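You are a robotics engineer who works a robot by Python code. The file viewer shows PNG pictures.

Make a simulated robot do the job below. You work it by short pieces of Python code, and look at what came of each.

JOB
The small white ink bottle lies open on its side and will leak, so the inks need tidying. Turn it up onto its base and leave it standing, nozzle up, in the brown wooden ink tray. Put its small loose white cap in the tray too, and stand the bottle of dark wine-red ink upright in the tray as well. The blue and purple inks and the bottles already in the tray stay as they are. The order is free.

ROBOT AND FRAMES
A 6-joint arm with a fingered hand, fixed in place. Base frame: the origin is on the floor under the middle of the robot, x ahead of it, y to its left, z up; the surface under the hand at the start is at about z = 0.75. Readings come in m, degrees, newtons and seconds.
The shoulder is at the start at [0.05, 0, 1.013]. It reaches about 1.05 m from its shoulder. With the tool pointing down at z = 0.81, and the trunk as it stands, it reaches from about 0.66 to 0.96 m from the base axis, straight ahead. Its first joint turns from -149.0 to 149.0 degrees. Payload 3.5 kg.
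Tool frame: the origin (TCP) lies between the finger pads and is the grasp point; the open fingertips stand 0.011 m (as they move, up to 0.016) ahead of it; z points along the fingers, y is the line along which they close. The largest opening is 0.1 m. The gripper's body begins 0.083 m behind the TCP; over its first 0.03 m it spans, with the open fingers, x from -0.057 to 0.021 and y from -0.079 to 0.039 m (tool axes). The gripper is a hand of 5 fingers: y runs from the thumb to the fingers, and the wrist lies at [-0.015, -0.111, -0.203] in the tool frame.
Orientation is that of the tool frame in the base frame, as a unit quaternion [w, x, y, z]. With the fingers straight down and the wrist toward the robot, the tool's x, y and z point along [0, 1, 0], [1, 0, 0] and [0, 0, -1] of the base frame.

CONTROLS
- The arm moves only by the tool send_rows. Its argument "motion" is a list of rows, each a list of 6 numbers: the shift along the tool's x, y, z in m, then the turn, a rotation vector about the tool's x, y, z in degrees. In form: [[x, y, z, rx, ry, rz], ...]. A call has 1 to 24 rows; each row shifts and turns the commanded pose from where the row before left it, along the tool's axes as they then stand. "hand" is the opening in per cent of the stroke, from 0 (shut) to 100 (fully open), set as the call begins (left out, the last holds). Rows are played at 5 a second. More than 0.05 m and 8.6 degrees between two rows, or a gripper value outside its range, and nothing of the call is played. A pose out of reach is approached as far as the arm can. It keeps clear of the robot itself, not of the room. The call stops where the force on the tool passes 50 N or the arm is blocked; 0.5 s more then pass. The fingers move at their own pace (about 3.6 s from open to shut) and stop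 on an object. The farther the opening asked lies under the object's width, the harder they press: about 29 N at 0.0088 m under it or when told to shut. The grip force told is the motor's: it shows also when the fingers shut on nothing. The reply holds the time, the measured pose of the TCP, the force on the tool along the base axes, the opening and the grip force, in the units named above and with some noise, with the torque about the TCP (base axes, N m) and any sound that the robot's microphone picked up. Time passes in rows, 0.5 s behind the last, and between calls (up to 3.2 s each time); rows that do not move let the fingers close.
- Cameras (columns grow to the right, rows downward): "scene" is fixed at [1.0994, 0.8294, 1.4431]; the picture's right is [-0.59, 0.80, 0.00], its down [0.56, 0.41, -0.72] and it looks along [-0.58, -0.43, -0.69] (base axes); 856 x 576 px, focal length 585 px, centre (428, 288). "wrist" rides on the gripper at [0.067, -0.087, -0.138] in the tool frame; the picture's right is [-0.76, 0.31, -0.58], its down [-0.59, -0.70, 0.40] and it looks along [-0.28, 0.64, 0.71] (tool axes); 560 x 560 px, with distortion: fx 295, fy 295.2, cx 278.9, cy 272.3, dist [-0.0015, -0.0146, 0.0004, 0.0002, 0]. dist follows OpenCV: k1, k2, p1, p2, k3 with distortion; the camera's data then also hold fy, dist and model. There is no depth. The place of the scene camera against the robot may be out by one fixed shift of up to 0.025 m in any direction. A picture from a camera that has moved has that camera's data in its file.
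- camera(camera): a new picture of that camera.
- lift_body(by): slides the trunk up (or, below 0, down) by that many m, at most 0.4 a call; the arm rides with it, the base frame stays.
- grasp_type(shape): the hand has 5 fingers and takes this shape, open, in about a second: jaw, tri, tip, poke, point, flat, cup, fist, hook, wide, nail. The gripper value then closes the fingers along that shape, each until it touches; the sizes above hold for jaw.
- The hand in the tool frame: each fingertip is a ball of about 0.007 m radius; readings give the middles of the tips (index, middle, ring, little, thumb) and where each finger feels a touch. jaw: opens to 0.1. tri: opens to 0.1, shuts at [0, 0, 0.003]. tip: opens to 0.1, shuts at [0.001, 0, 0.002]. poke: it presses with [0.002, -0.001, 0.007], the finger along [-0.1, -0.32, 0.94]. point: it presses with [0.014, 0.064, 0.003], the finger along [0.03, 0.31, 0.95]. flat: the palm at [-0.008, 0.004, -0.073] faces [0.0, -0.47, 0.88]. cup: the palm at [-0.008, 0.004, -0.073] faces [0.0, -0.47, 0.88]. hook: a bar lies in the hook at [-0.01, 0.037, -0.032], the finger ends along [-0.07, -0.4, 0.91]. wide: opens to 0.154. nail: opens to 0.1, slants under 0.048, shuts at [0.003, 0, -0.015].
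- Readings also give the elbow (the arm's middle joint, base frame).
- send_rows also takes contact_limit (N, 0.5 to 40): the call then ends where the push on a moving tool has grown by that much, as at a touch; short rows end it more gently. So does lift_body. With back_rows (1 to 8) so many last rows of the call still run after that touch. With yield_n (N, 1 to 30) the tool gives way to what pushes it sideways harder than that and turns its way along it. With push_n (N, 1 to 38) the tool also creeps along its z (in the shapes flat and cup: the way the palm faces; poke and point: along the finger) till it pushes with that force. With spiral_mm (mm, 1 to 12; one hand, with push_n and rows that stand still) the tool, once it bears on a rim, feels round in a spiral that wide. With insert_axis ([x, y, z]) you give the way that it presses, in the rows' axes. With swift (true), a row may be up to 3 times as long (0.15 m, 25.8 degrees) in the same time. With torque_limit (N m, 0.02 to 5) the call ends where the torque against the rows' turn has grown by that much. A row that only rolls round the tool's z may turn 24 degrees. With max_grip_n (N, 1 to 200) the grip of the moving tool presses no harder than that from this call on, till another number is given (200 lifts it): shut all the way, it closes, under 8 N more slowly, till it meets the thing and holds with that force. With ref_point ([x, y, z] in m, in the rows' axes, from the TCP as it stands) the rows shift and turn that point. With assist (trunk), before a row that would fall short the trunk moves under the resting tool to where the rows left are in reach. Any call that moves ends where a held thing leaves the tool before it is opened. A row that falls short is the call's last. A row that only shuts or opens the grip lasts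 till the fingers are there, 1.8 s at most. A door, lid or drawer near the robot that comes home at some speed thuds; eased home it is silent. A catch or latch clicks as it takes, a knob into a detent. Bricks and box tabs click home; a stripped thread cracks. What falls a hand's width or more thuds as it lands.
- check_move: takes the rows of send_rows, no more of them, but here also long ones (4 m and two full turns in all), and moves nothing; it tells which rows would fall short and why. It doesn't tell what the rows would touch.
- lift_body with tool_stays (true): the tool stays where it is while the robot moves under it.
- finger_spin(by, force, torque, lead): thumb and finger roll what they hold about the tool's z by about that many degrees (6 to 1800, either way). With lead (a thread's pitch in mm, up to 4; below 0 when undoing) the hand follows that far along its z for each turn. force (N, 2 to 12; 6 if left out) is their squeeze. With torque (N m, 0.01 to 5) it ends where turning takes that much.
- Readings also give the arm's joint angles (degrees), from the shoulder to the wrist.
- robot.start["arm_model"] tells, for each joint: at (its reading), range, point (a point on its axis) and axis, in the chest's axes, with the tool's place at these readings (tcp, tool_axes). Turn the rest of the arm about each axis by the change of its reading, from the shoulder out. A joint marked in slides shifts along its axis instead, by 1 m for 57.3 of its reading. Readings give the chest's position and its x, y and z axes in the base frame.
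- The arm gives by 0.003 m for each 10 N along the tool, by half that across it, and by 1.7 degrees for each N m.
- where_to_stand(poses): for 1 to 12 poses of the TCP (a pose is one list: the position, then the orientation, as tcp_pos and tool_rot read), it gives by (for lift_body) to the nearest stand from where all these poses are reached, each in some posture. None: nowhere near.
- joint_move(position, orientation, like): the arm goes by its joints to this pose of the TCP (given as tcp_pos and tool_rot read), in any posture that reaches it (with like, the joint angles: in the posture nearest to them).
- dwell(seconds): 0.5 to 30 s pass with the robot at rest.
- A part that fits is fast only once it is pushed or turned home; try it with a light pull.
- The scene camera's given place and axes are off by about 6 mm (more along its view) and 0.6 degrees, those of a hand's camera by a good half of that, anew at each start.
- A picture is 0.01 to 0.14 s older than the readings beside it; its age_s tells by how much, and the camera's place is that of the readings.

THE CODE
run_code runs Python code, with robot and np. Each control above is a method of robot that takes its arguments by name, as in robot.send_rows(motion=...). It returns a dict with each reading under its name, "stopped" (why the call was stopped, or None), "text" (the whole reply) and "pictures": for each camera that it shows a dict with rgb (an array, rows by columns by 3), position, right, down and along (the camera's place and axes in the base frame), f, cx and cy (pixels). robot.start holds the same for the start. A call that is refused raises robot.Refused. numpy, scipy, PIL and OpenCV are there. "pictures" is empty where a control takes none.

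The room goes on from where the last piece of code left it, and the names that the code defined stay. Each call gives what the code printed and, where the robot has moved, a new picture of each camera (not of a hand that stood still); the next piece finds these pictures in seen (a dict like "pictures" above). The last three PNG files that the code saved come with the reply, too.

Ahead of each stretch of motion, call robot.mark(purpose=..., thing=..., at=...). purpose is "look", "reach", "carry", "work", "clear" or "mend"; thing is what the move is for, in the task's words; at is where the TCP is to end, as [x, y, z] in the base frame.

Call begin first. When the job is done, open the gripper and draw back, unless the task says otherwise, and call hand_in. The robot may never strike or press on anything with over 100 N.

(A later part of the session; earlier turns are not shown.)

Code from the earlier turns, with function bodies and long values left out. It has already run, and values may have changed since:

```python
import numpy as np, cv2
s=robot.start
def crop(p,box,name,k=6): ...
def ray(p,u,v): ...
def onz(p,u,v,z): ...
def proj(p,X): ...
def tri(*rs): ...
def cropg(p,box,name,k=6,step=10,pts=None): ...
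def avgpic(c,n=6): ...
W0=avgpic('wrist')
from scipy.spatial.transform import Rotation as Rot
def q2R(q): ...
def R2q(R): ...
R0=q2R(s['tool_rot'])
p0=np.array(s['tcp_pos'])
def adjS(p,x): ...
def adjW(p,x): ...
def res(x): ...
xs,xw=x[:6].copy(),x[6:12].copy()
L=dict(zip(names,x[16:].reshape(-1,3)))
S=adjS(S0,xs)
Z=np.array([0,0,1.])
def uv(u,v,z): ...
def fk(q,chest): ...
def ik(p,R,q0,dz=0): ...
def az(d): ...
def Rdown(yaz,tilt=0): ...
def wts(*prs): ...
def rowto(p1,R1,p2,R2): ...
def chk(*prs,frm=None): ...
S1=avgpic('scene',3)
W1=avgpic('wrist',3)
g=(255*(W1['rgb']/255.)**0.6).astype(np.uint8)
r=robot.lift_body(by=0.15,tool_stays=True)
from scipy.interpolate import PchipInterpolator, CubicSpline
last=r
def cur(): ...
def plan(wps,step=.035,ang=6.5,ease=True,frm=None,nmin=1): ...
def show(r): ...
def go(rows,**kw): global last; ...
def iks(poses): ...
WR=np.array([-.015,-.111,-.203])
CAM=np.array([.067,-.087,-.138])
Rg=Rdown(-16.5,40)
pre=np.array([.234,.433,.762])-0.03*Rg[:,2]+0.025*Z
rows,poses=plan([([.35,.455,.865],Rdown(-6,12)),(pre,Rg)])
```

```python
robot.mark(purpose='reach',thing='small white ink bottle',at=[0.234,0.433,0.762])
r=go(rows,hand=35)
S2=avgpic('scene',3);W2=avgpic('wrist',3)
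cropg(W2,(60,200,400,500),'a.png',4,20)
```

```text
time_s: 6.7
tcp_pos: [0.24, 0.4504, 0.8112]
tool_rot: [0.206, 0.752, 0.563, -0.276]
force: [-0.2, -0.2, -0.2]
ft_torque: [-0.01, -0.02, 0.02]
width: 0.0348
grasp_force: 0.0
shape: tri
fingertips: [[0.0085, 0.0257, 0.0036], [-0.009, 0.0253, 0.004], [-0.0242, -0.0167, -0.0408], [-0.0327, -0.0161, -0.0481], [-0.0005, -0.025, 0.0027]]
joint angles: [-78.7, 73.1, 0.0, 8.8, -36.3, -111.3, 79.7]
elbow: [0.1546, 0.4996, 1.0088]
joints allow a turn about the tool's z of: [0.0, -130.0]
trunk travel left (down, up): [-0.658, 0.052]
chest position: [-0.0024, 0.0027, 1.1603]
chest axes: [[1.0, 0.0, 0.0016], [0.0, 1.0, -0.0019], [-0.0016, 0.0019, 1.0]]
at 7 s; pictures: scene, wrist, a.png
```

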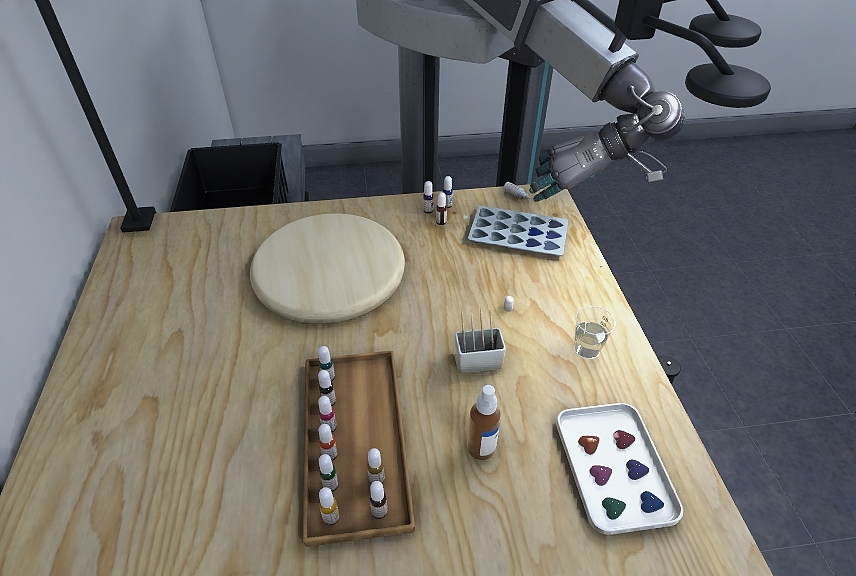

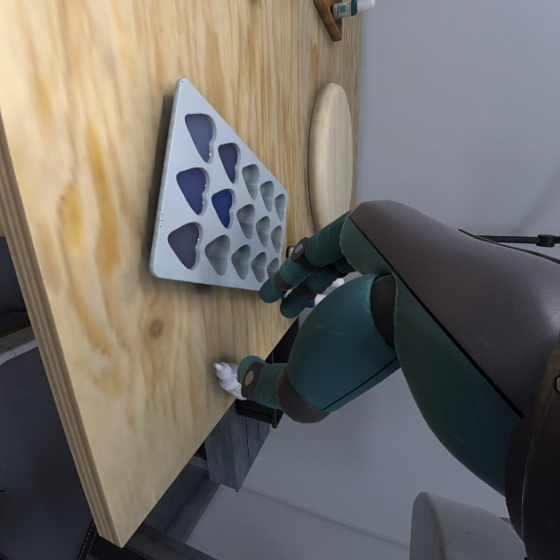

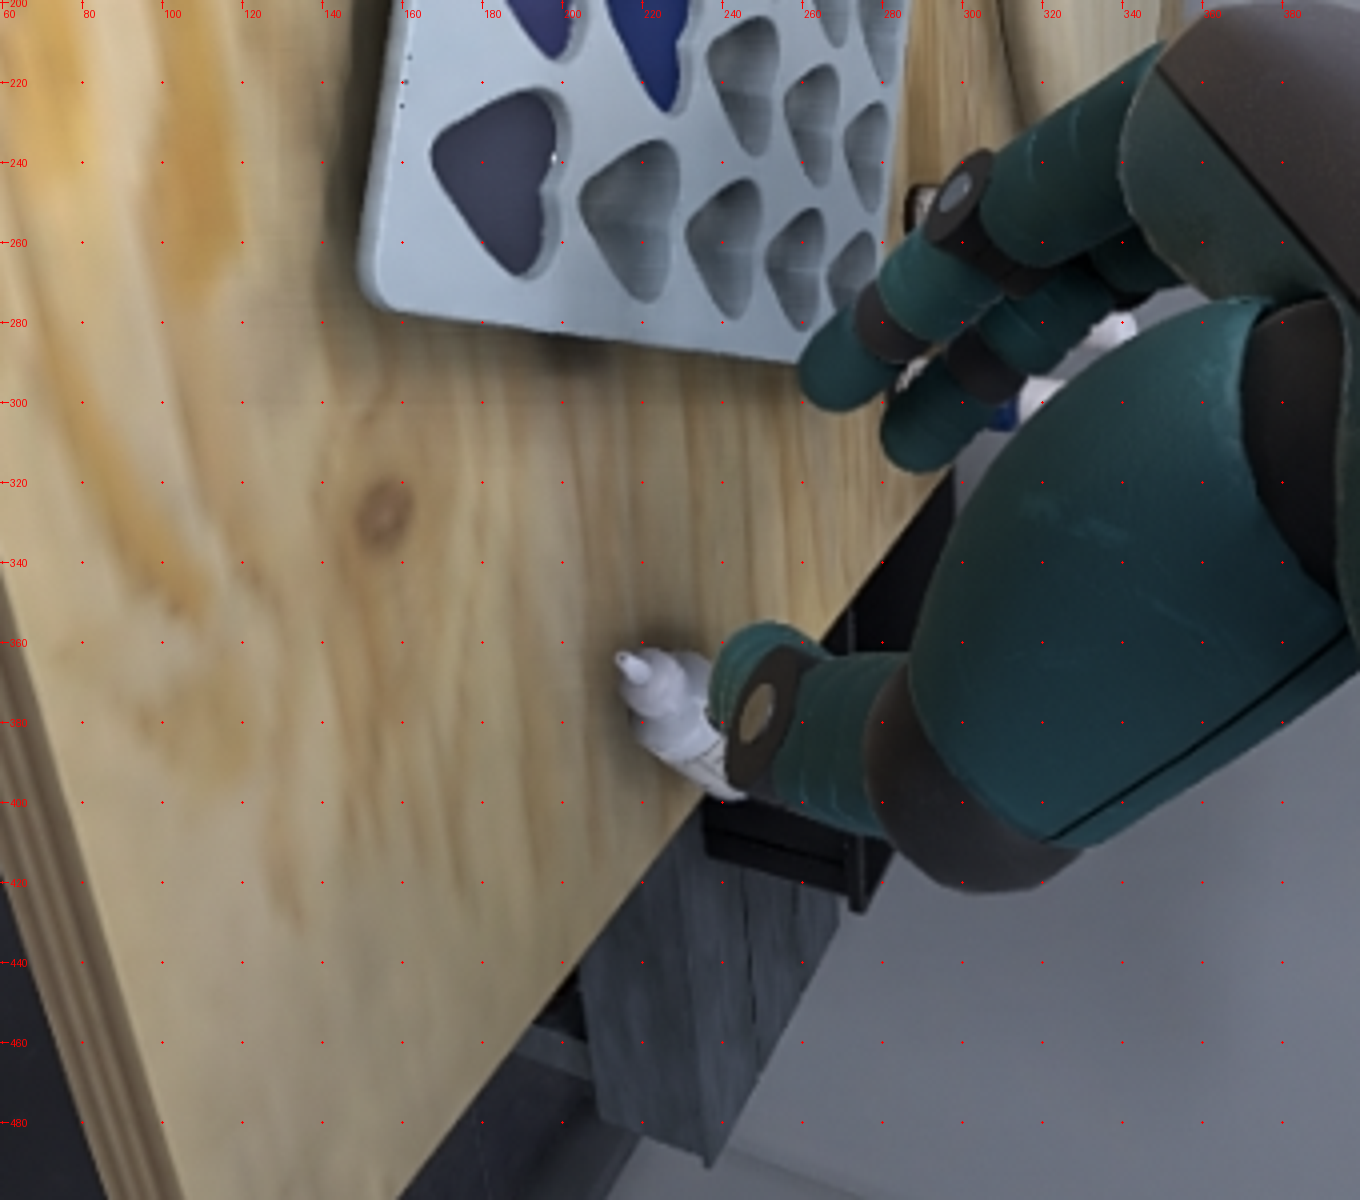

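```python
S3=seen['scene'];W3=seen['wrist']
a=np.concatenate([S2['rgb'][170:215,490:570],S3['rgb'][170:215,490:570]],0)
print(np.abs(S2['rgb'][178:202,500:532].astype(float)-S3['rgb'][178:202,500:532]).mean(),np.abs(W2['rgb'][355:400,205:240].astype(float)-W3['rgb'][355:400,205:240]).mean())
cropg(S2,(495,170,565,220),'a.png',18,5)
cropg(W2,(200,345,270,410),'b.png',16,5)
cropg(W2,(140,70,300,345),'c.png',5,10,pts=proj(adjW(W2,xw),np.array([L[k] for k in L if k[0]=='h'])))
```

```text
0.6432291666666666 1.0093121693121694
at 7 s; pictures: a.png, b.png, c.png
```

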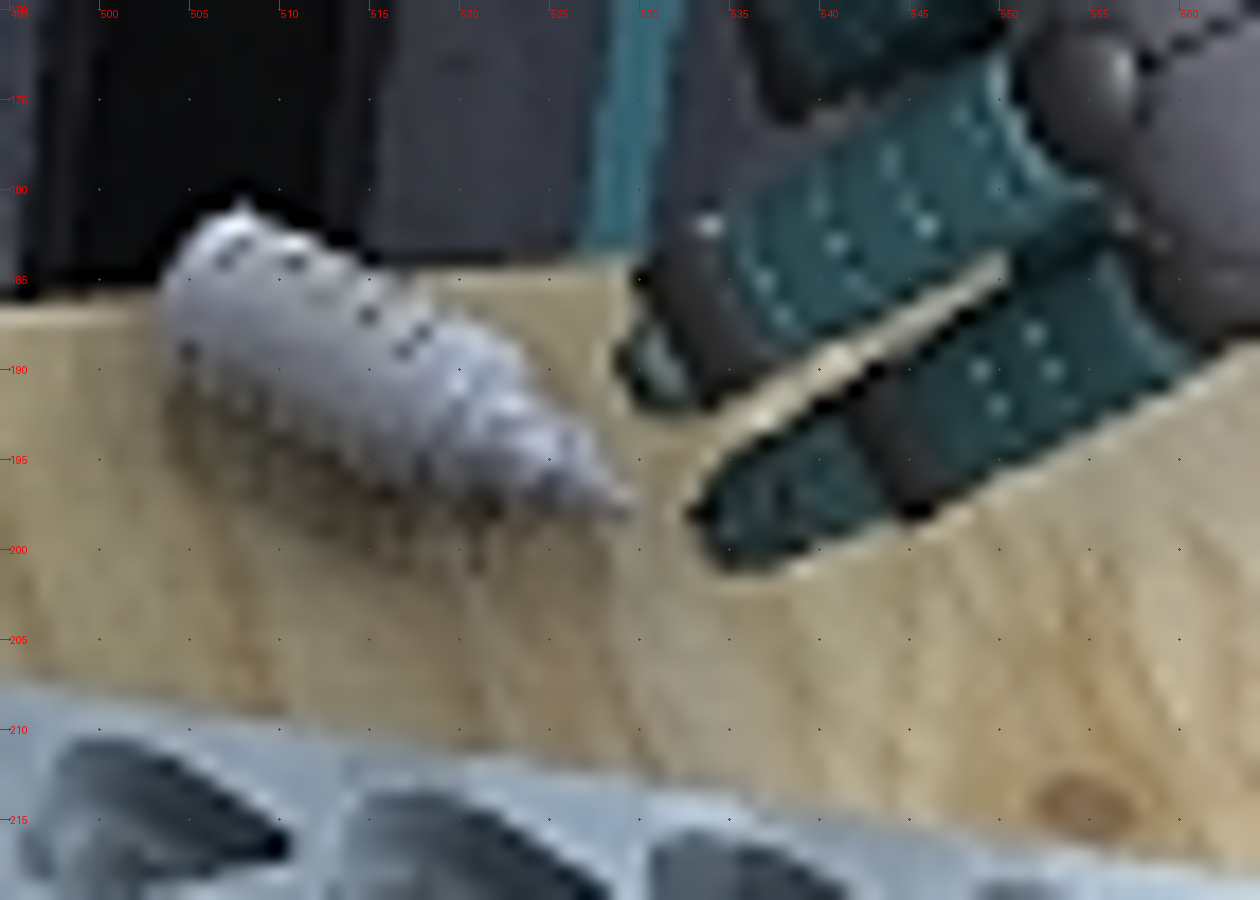

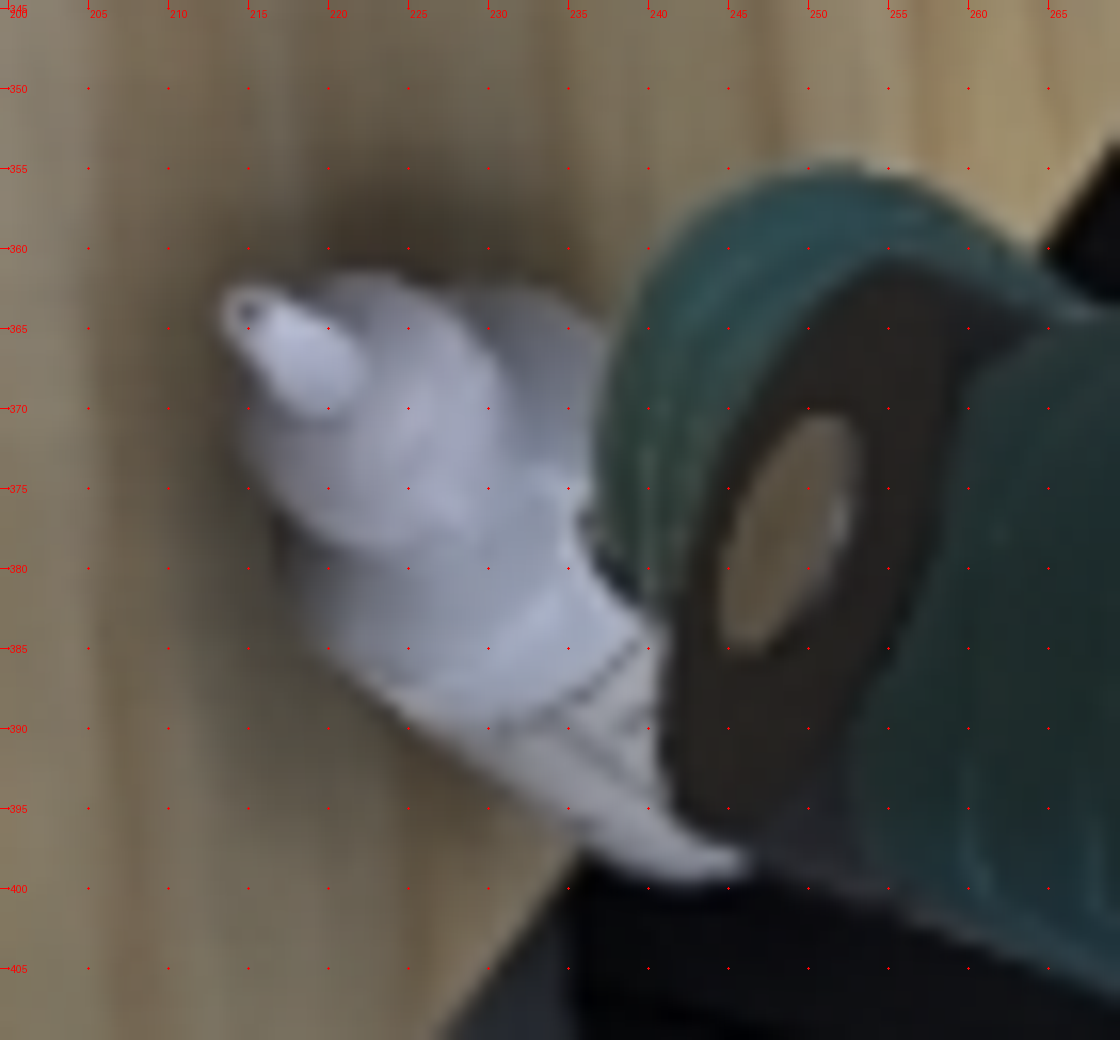

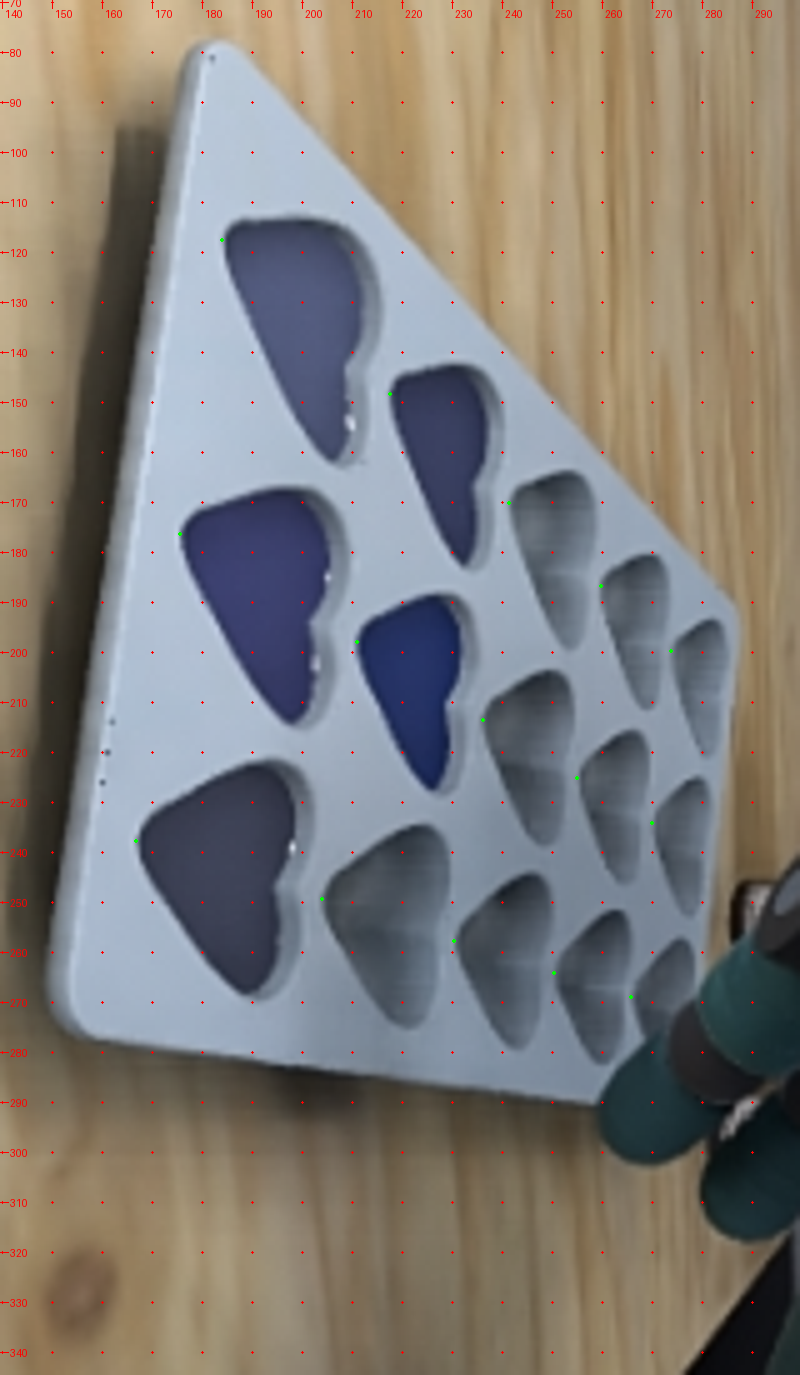

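```python
S4=avgpic('scene',3);W4=avgpic('wrist',3)
print('change',np.abs(W2['rgb'][355:400,205:240].astype(float)-W4['rgb'][355:400,205:240]).mean())
S=adjS(S4,xs);Wc=adjW(W4,xw)
print('knot',tri(ray(S,554.2,214.3),ray(Wc,155.3,328.5)))
tip,e=tri(ray(S,529.3,197.6),ray(Wc,215,364));print('tip',tip,e)
base=onz(S,507,185.8,tip[2]);print(base,np.linalg.norm(tip-base),np.degrees(np.arctan2(*(tip-base)[[1,0]])))
def rings(base,a,prof,n=24):
    a=a/np.linalg.norm(a);e1=np.cross(a,[.3,.5,.81]);e1/=np.linalg.norm(e1);e2=np.cross(a,e1)
    th=np.linspace(0,2*np.pi,n,endpoint=False)
    return np.concatenate([base+a*h+r*(np.outer(np.cos(th),e1)+np.outer(np.sin(th),e2)) for h,r in prof])
Lb=np.linalg.norm(tip-base)
prof=[(0,.0102),(.037,.0102),(.051,.0056),(Lb,.0012)]
pts=rings(base,tip-base,prof)
cropg(S4,(495,170,545,210),'a.png',20,5,pts=proj(S,pts))
cropg(W4,(200,345,270,410),'b.png',14,5,pts=proj(Wc,pts))
print('edge',[onz(Wc,*p,.75) for p in[(122,546),(235,398),(296,318)]])
```

```text
change 4.641904761904762
knot (array([0.2238, 0.4702, 0.7489]), [np.float64(2.60271290096572e-05), np.float64(2.6027129009672702e-05)])
tip [0.2182 0.41   0.7592] [np.float64(7.247412779227916e-05), np.float64(7.247412779225269e-05)]
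[0.2103 0.3534 0.7592] 0.057109383647961795 82.01093911040648
edge [array([0.1122, 0.4299, 0.75  ]), array([0.2005, 0.3405, 0.75  ]), array([0.3251, 0.213 , 0.75  ])]
at 7 s; pictures: a.png, b.png
```

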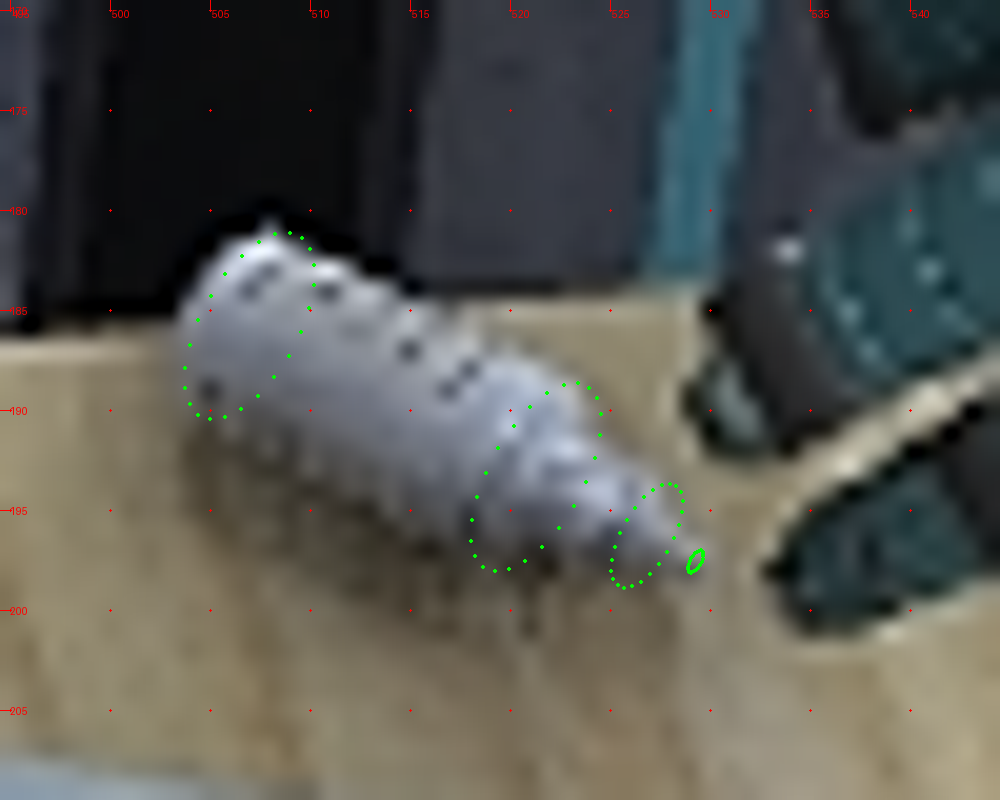

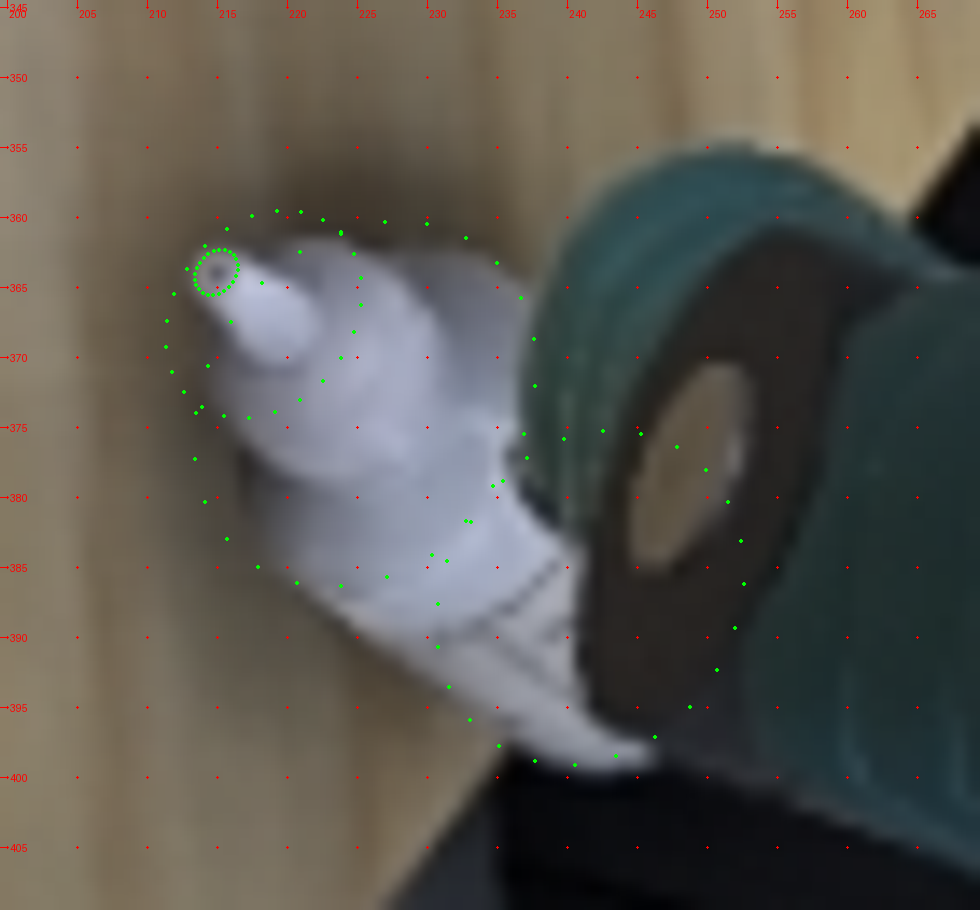

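```python
aW=(tip-base)/np.linalg.norm(tip-base);baseW=base.copy()
Rg=Rdown(-8,40);pg=base+aW*.0225;pg[2]=.7657
rows,poses=plan([(pg+aW*.018+Z*.03,Rg),(pg+Z*.001,Rg)],step=.018)
print(len(rows),iks(poses)[[len(rows)//2,-1]].round(1));c=robot.check_move(motion=rows)['text'];print(c)
assert 'every row' in c
robot.mark(purpose='reach',thing='small white ink bottle',at=[float(v) for v in pg])
r=go(rows)
W5=avgpic('wrist',3);S5=avgpic('scene',3)
prof=[(0,.0105),(.030,.0105),(.044,.006),(Lb,.0012)]
pts=rings(base,aW,prof)
cropg(W5,(220,270,340,410),'a.png',8,10,pts=proj(adjW(W5,xw),pts))
print(pg)
```

```text
8 [[ -81.7   70.5    0.     5.7  -38.5 -106.6   77.7]
 [ -82.1   66.     0.     4.7  -38.  -102.8   80.3]]
every row is in reach
fingertips at the last pose, as now bent (base frame): [[0.239, 0.376, 0.758], [0.237, 0.363, 0.768], [0.198, 0.385, 0.813], [0.198, 0.383, 0.824], [0.189, 0.377, 0.763]]
time_s: 8.6
tcp_pos: [0.214, 0.3751, 0.7667]
tool_rot: [0.225, 0.711, 0.615, -0.256]
force: [0.3, 0.2, 0.1]
ft_torque: [-0.01, -0.01, -0.01]
width: 0.0351
grasp_force: 0.1
shape: tri
fingertips: [[0.0085, 0.0257, 0.0036], [-0.009, 0.0253, 0.004], [-0.0242, -0.0167, -0.0408], [-0.0327, -0.0161, -0.0481], [-0.0005, -0.025, 0.0027]]
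touch: [[0.0118, 0.0282, 0.0106], -, -, -, -]
joint angles: [-82.0, 65.9, 0.0, 4.6, -38.1, -102.6, 80.6]
elbow: [0.1084, 0.4187, 0.9728]
joints allow a turn about the tool's z of: [20.0, -50.0]
trunk travel left (down, up): [-0.658, 0.052]
chest position: [-0.0026, 0.0025, 1.1604]
chest axes: [[1.0, 0.0, 0.0017], [0.0, 1.0, -0.0017], [-0.0017, 0.0017, 1.0]]
[0.2134 0.3757 0.7657]
at 9 s; pictures: scene, wrist, a.png
```

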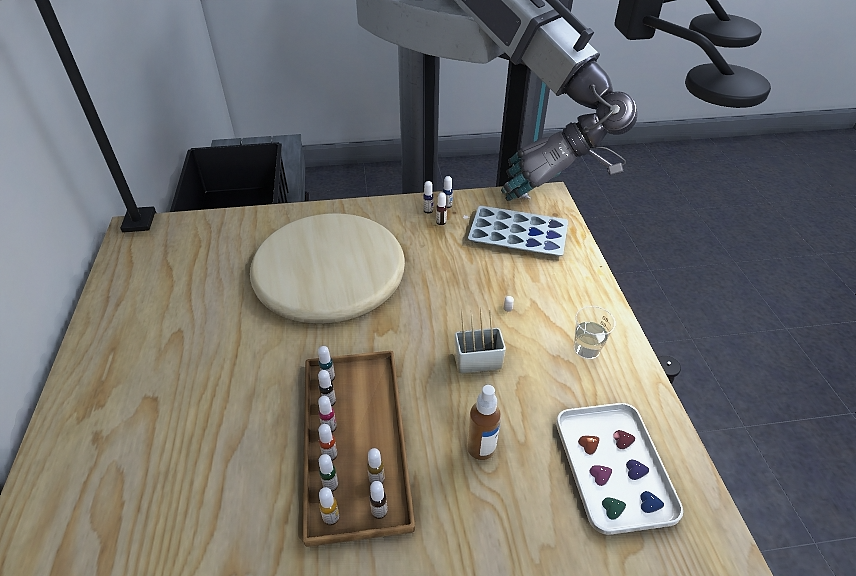

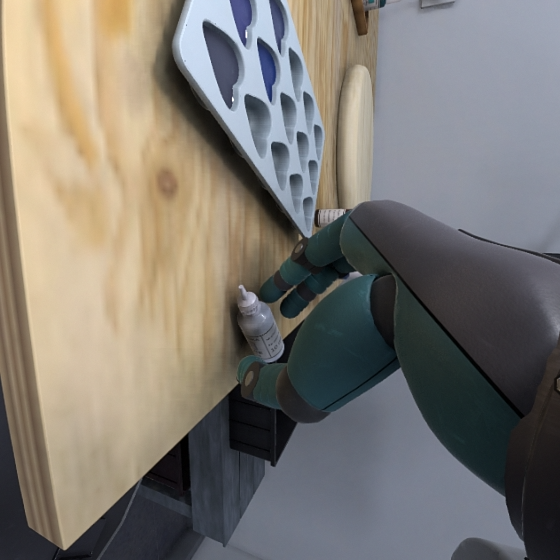

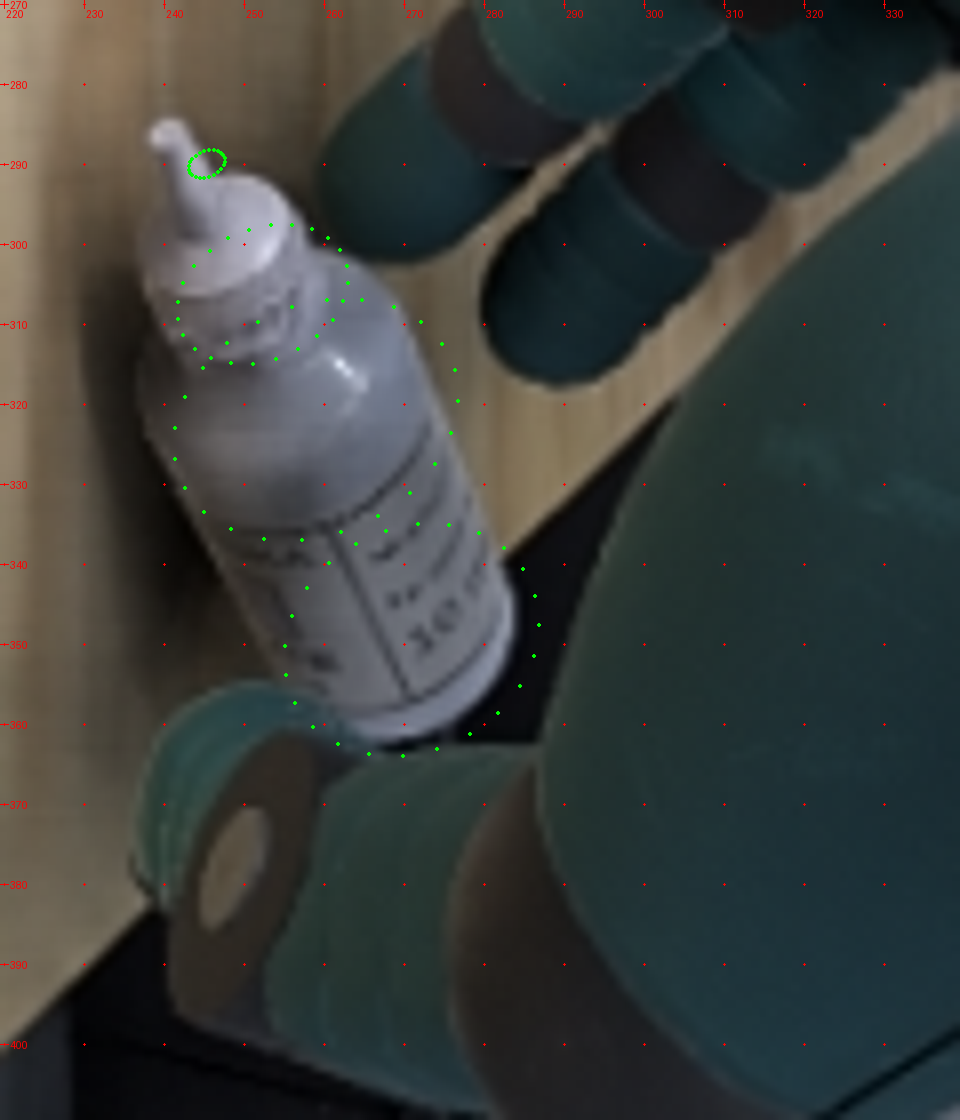

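```python
Wc5=adjW(W5,xw)
print(proj(Wc5,np.array([0.2238, 0.4702, 0.7489])),proj(Wc5,np.array([0.1122, 0.4299, 0.75])))
print(tri(ray(S,529.3,197.6),ray(Wc,215,364),ray(Wc5,240.4,286.2)))
print(tri(ray(S,529.3,197.6),ray(Wc5,240.4,286.2)),tri(ray(Wc,215,364),ray(Wc5,240.4,286.2)))
print(tri(ray(S,554.2,214.3),ray(Wc5,167,183)))
cropg(W5,(140,0,340,250),'a.png',5,10,pts=proj(Wc5,np.array([L[k] for k in L if k[0]=='h']+[[0.2238, 0.4702, 0.7489]])))
p,R=cur()
cropg(S5,(490,130,590,220),'b.png',12,5,pts=proj(S,np.r_[p+np.array(last['fingertips'])@R.T,[tip]]))
print(R.T@(W5['position']-p),R.T@W5['along'],R0.T@(W0['position']-p0),R0.T@W0['along'])
```

```text
[172.6259 187.3745] [ 72.8167 554.8896]
(array([0.2185, 0.4107, 0.7585]), [np.float64(0.0010145119826283665), np.float64(0.0011180158414590218), np.float64(0.002112506353064376)])
(array([0.2186, 0.4109, 0.758 ]), [np.float64(0.00155637984248224), np.float64(0.0015563798424819743)]) (array([0.2178, 0.4133, 0.7595]), [np.float64(0.001521103847681128), np.float64(0.0015211038476811128)])
(array([0.2237, 0.4712, 0.7482]), [np.float64(0.0012314040568077813), np.float64(0.001231404056807842)])
[ 0.0681 -0.0867 -0.1368] [-0.2823  0.642   0.7128] [ 0.0661 -0.087  -0.1403] [-0.2814  0.6432  0.7121]
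at 9 s; pictures: a.png, b.png
```

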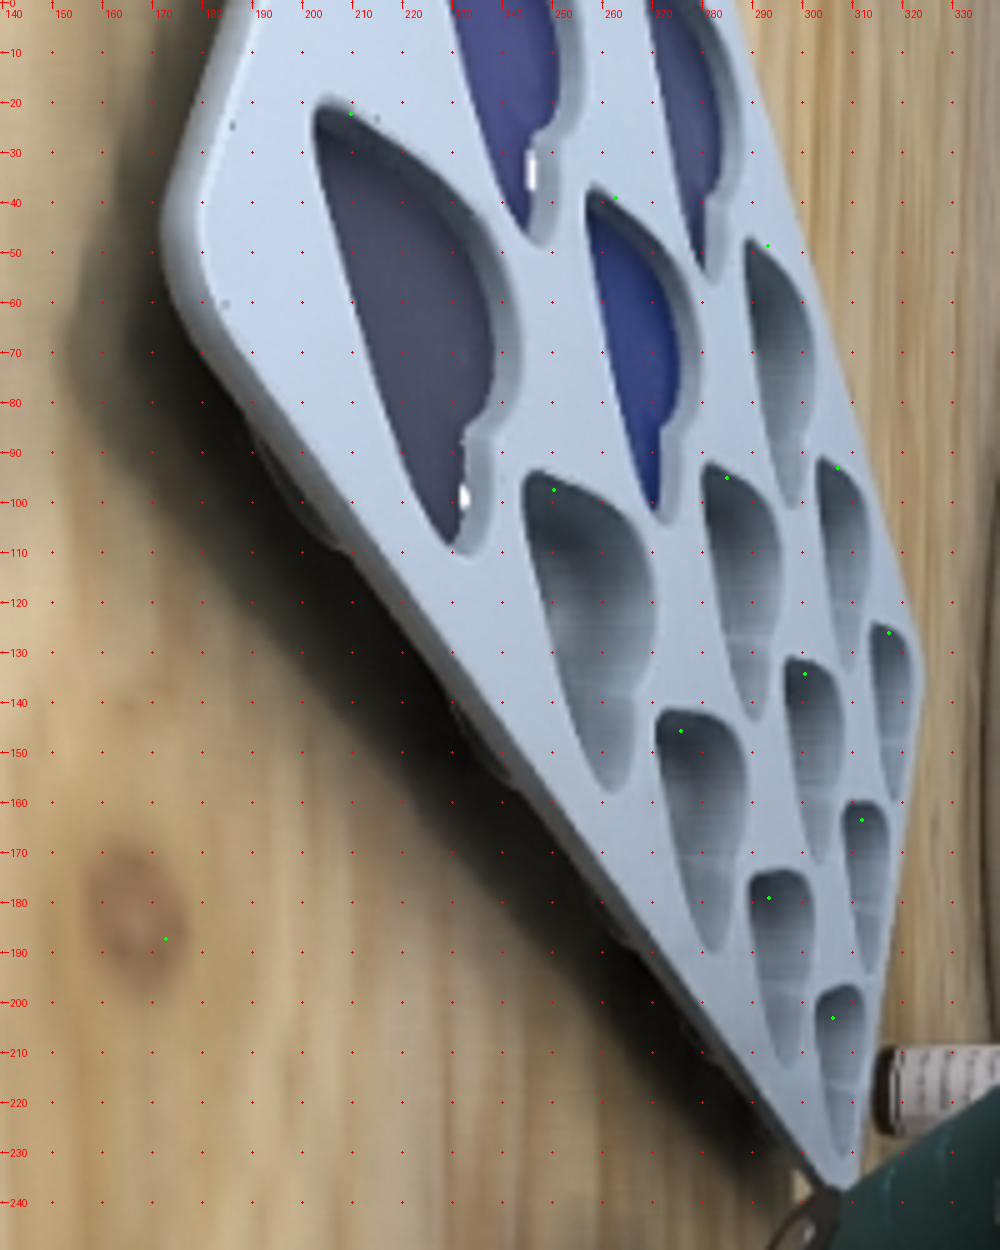

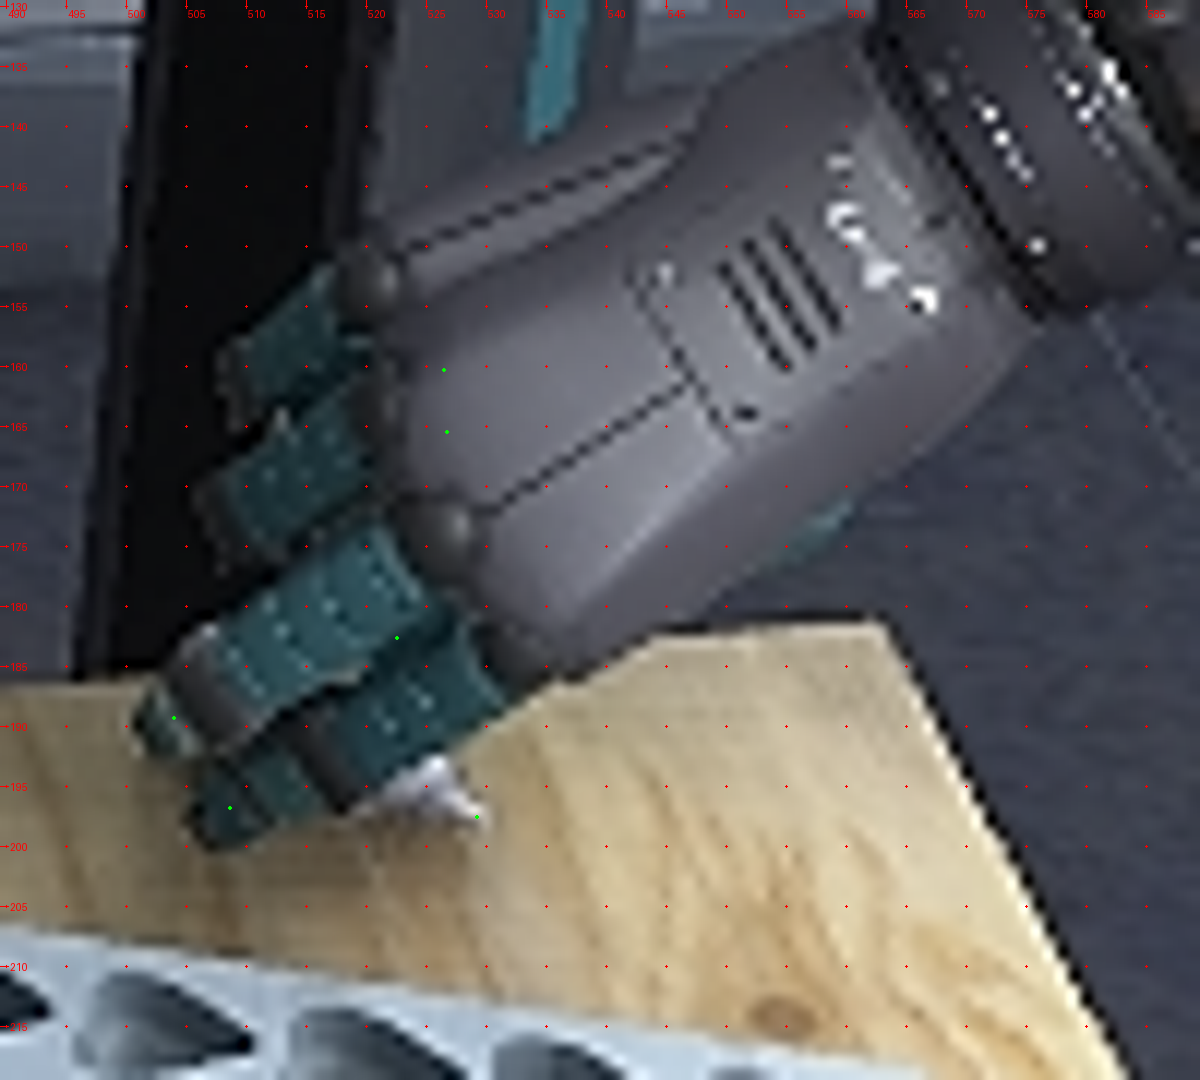

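```python
c=robot.camera(camera='wrist');print(c['text']);print(c['pictures']['wrist']['position'],W5['position'],seen['wrist']['position'])
p2=np.array([0.24, 0.4504, 0.8112]);R2=q2R([0.206, 0.752, 0.563, -0.276])
for w in(W2,W3,W4):print(R2.T@(w['position']-p2))
print(R0.T@(W1['position']-np.array([0.4102, 0.4632, 0.9858])))
```

```text
taken
[0.1478 0.526  0.8276] [0.1478 0.526  0.8276] [0.1478 0.526  0.8276]
[ 0.0665 -0.0867 -0.138 ]
[ 0.0665 -0.0867 -0.138 ]
[ 0.0665 -0.0867 -0.138 ]
[ 0.0662 -0.0872 -0.1401]
at 9 s; pictures: none, as the robot has not moved
```

```python
r=go([[0]*6]*2,hand=0,max_grip_n=6)
def wcam(n=3):
    w=avgpic('wrist',n);p,R=cur();w['rep']=w['position'].copy();w['position']=p+R@np.array([.0665,-.0867,-.138]);return adjW(w,xw)
W6=wcam()
cropg(W6,(220,270,340,410),'a.png',8,10,pts=proj(W6,pts))
```

```text
time_s: 10.7
tcp_pos: [0.214, 0.3753, 0.7671]
tool_rot: [0.225, 0.711, 0.615, -0.256]
force: [0.1, 0.8, 1.7]
mean force: [0.48, 0.03, 1.88]
ft_torque: [0.05, -0.01, -0.02]
width: 0.0141
grasp_force: 5.8
shape: tri
fingertips: [[0.0073, 0.0149, 0.0036], [-0.0076, 0.0116, 0.0031], [-0.0226, -0.0195, -0.0489], [-0.0304, -0.0184, -0.0585], [0.0002, -0.014, 0.0025]]
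touch: [[0.0089, 0.0109, 0.0045], [-0.0062, 0.0078, 0.006], -, -, [0.0025, -0.0095, 0.0041]]
joint angles: [-82.0, 65.9, 0.0, 4.6, -38.1, -102.6, 80.6]
elbow: [0.1084, 0.4187, 0.9728]
joints allow a turn about the tool's z of: [20.0, -50.0]
trunk travel left (down, up): [-0.658, 0.052]
chest position: [-0.0026, 0.0025, 1.1603]
chest axes: [[1.0, 0.0, 0.0017], [0.0, 1.0, -0.0017], [-0.0017, 0.0017, 1.0]]
at 11 s; pictures: scene, wrist, a.png
```

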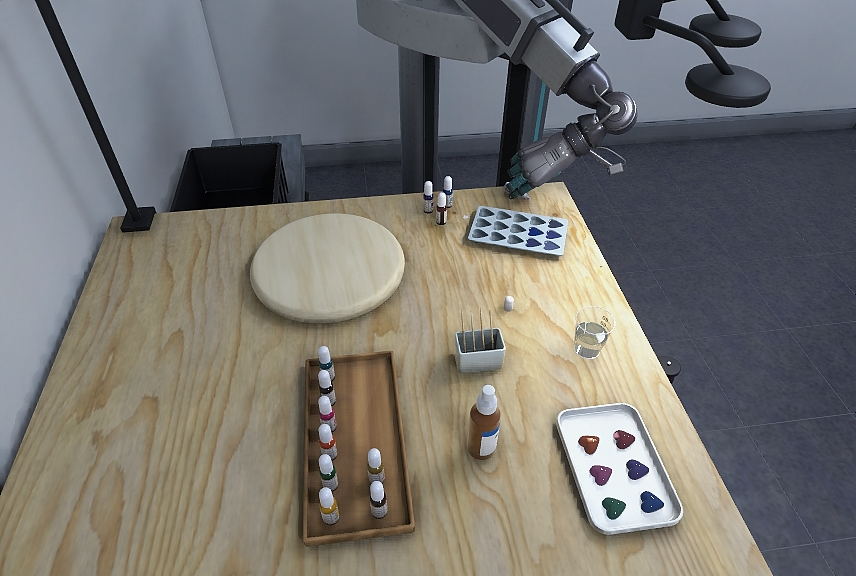

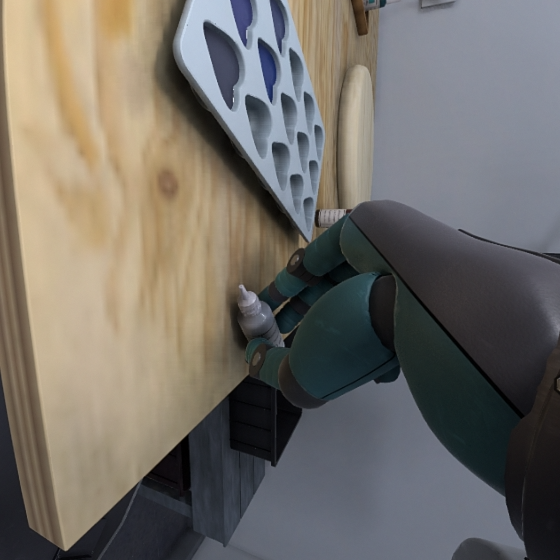

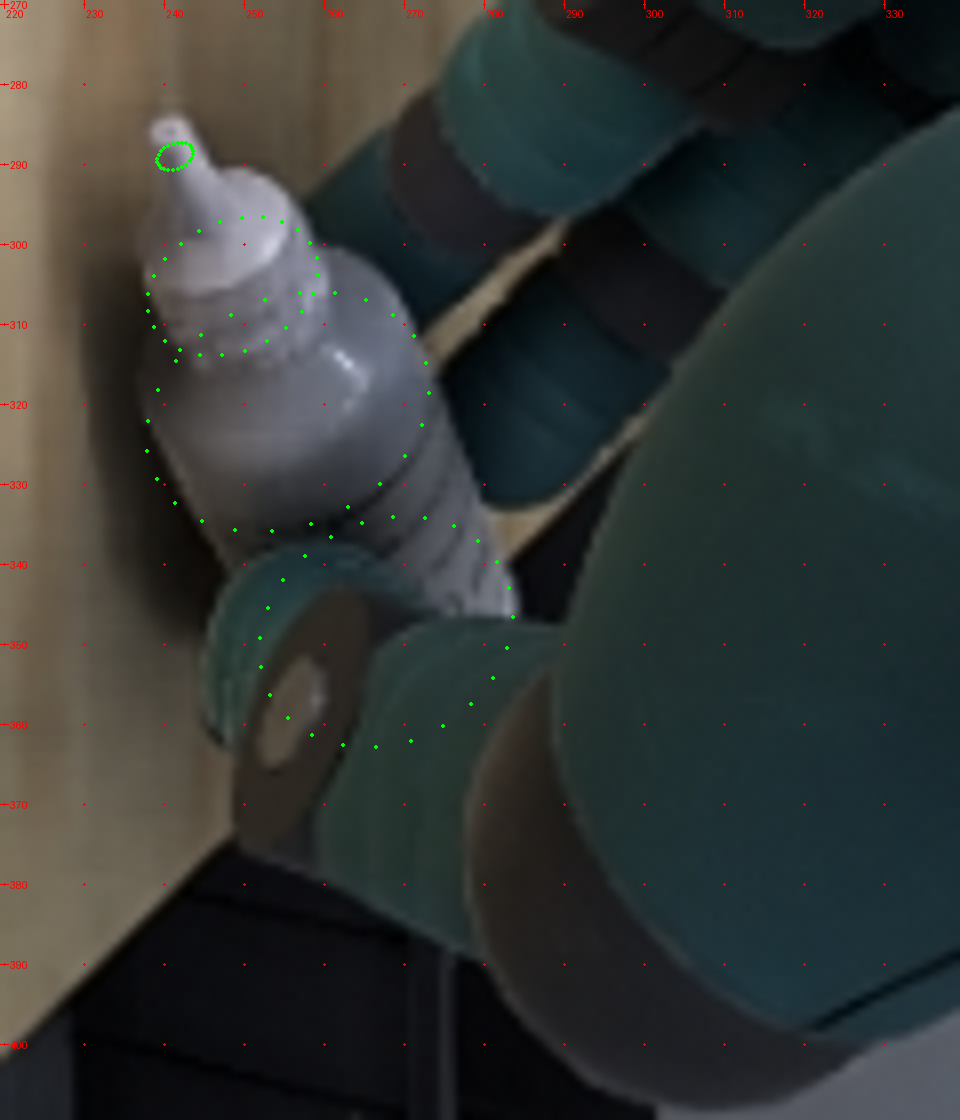

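```python
pG,RG=cur()
robot.mark(purpose='carry',thing='small white ink bottle',at=[float(v) for v in uv(.93,-.205,.777)])
rows,poses=plan([(pG+Z*.012,RG)],step=.004,ease=False)
r=go(rows)
W7=wcam();S7=avgpic('scene',3)
p,R=cur()
ptsT=(pts-pG)@RG
cropg(W7,(220,270,340,410),'a.png',8,10,pts=proj(W7,p+ptsT@R.T))
```

```text
time_s: 12.2
tcp_pos: [0.2135, 0.3755, 0.778]
tool_rot: [0.225, 0.711, 0.615, -0.256]
force: [1.1, -0.3, 0.1]
ft_torque: [-0.02, -0.01, 0.03]
width: 0.009
grasp_force: 0.0
shape: tri
fingertips: [[0.009, 0.0133, 0.0022], [-0.0085, 0.0093, 0.0038], [-0.0235, -0.0167, -0.0416], [-0.0331, -0.0156, -0.0501], [-0.0004, -0.0096, 0.0024]]
joint angles: [-82.0, 67.0, 0.0, 4.4, -38.2, -103.4, 80.0]
elbow: [0.1071, 0.414, 0.9818]
joints allow a turn about the tool's z of: [20.0, -50.0]
trunk travel left (down, up): [-0.656, 0.054]
chest position: [-0.0025, 0.0025, 1.1603]
chest axes: [[1.0, 0.0, 0.0017], [0.0, 1.0, -0.0017], [-0.0017, 0.0017, 1.0]]
stopped in row 4: the held thing left the tool; the commanded pose is now the measured one
at 12 s; pictures: scene, wrist, a.png
```

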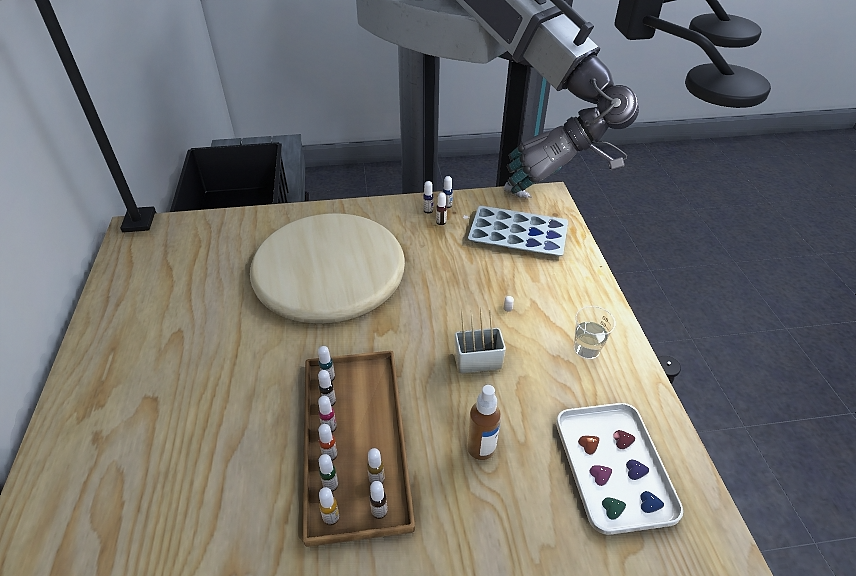

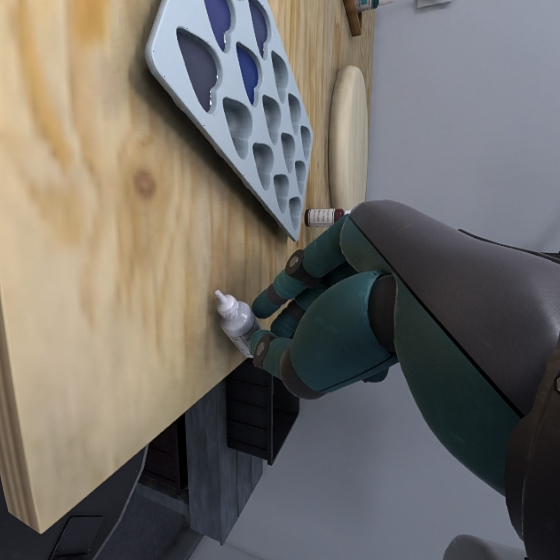

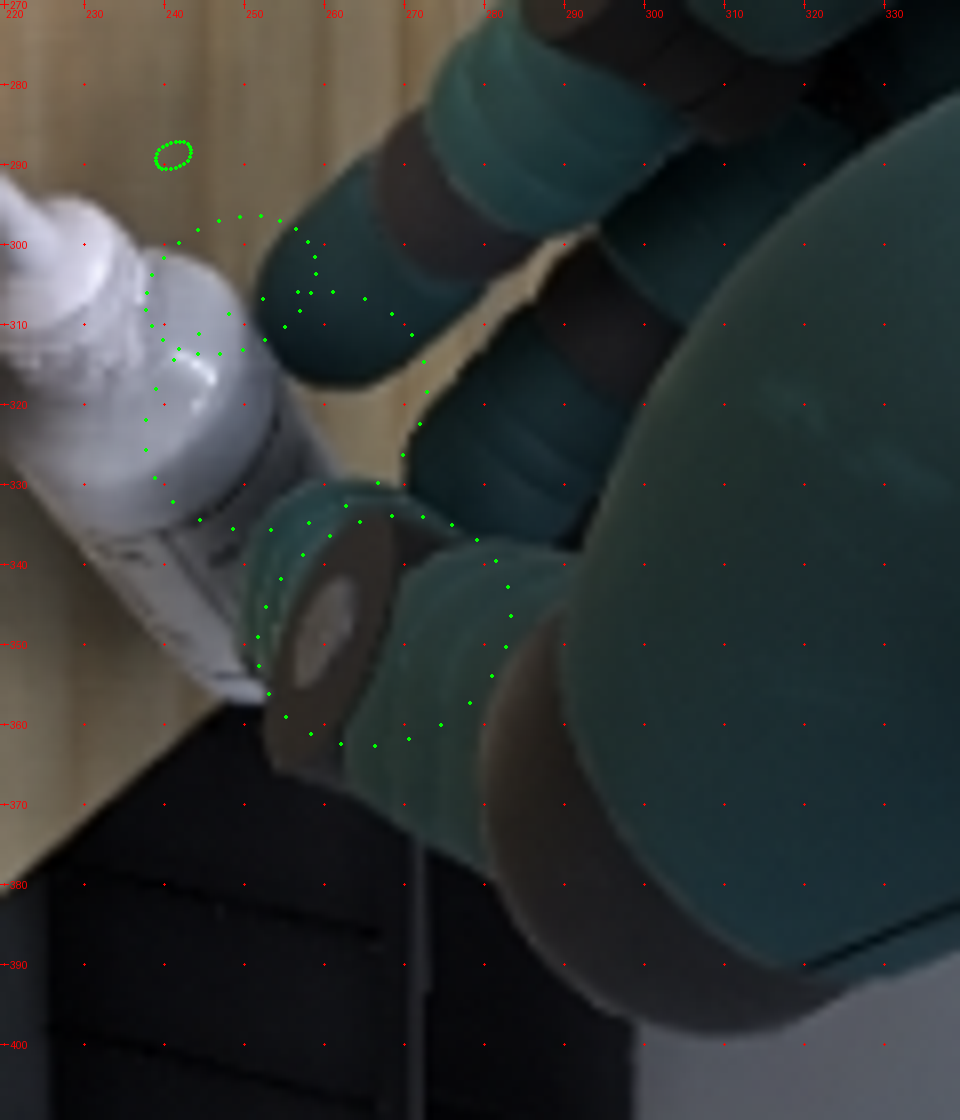

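```python
robot.mark(purpose='mend',thing='small white ink bottle',at=[0.2137,0.379,0.761])
last=robot.grasp_type(shape='tip');print(last['text'])
W8=wcam();S8=avgpic('scene',3)
cropg(W8,(195,270,295,380),'a.png',10,5,pts=proj(W8,pts))
cropg(S8,(495,170,545,210),'b.png',20,5,pts=proj(S,pts))
```

```text
time_s: 13.3
tcp_pos: [0.2135, 0.3755, 0.778]
tool_rot: [0.225, 0.711, 0.615, -0.256]
force: [-0.3, -0.9, 0.0]
ft_torque: [0.0, -0.02, 0.0]
width: 0.0988
grasp_force: 0.1
shape: tip
fingertips: [[0.0004, 0.0538, 0.0006], [-0.0086, -0.0121, -0.0295], [-0.0243, -0.0172, -0.0414], [-0.0333, -0.0164, -0.0484], [-0.0002, -0.0545, 0.0037]]
joint angles: [-82.0, 67.0, 0.0, 4.4, -38.2, -103.4, 80.0]
elbow: [0.1071, 0.414, 0.9818]
trunk travel left (down, up): [-0.656, 0.054]
chest position: [-0.0025, 0.0025, 1.1603]
chest axes: [[1.0, 0.0, 0.0017], [0.0, 1.0, -0.0017], [-0.0017, 0.0017, 1.0]]
at 13 s; pictures: scene, wrist, a.png, b.png
```

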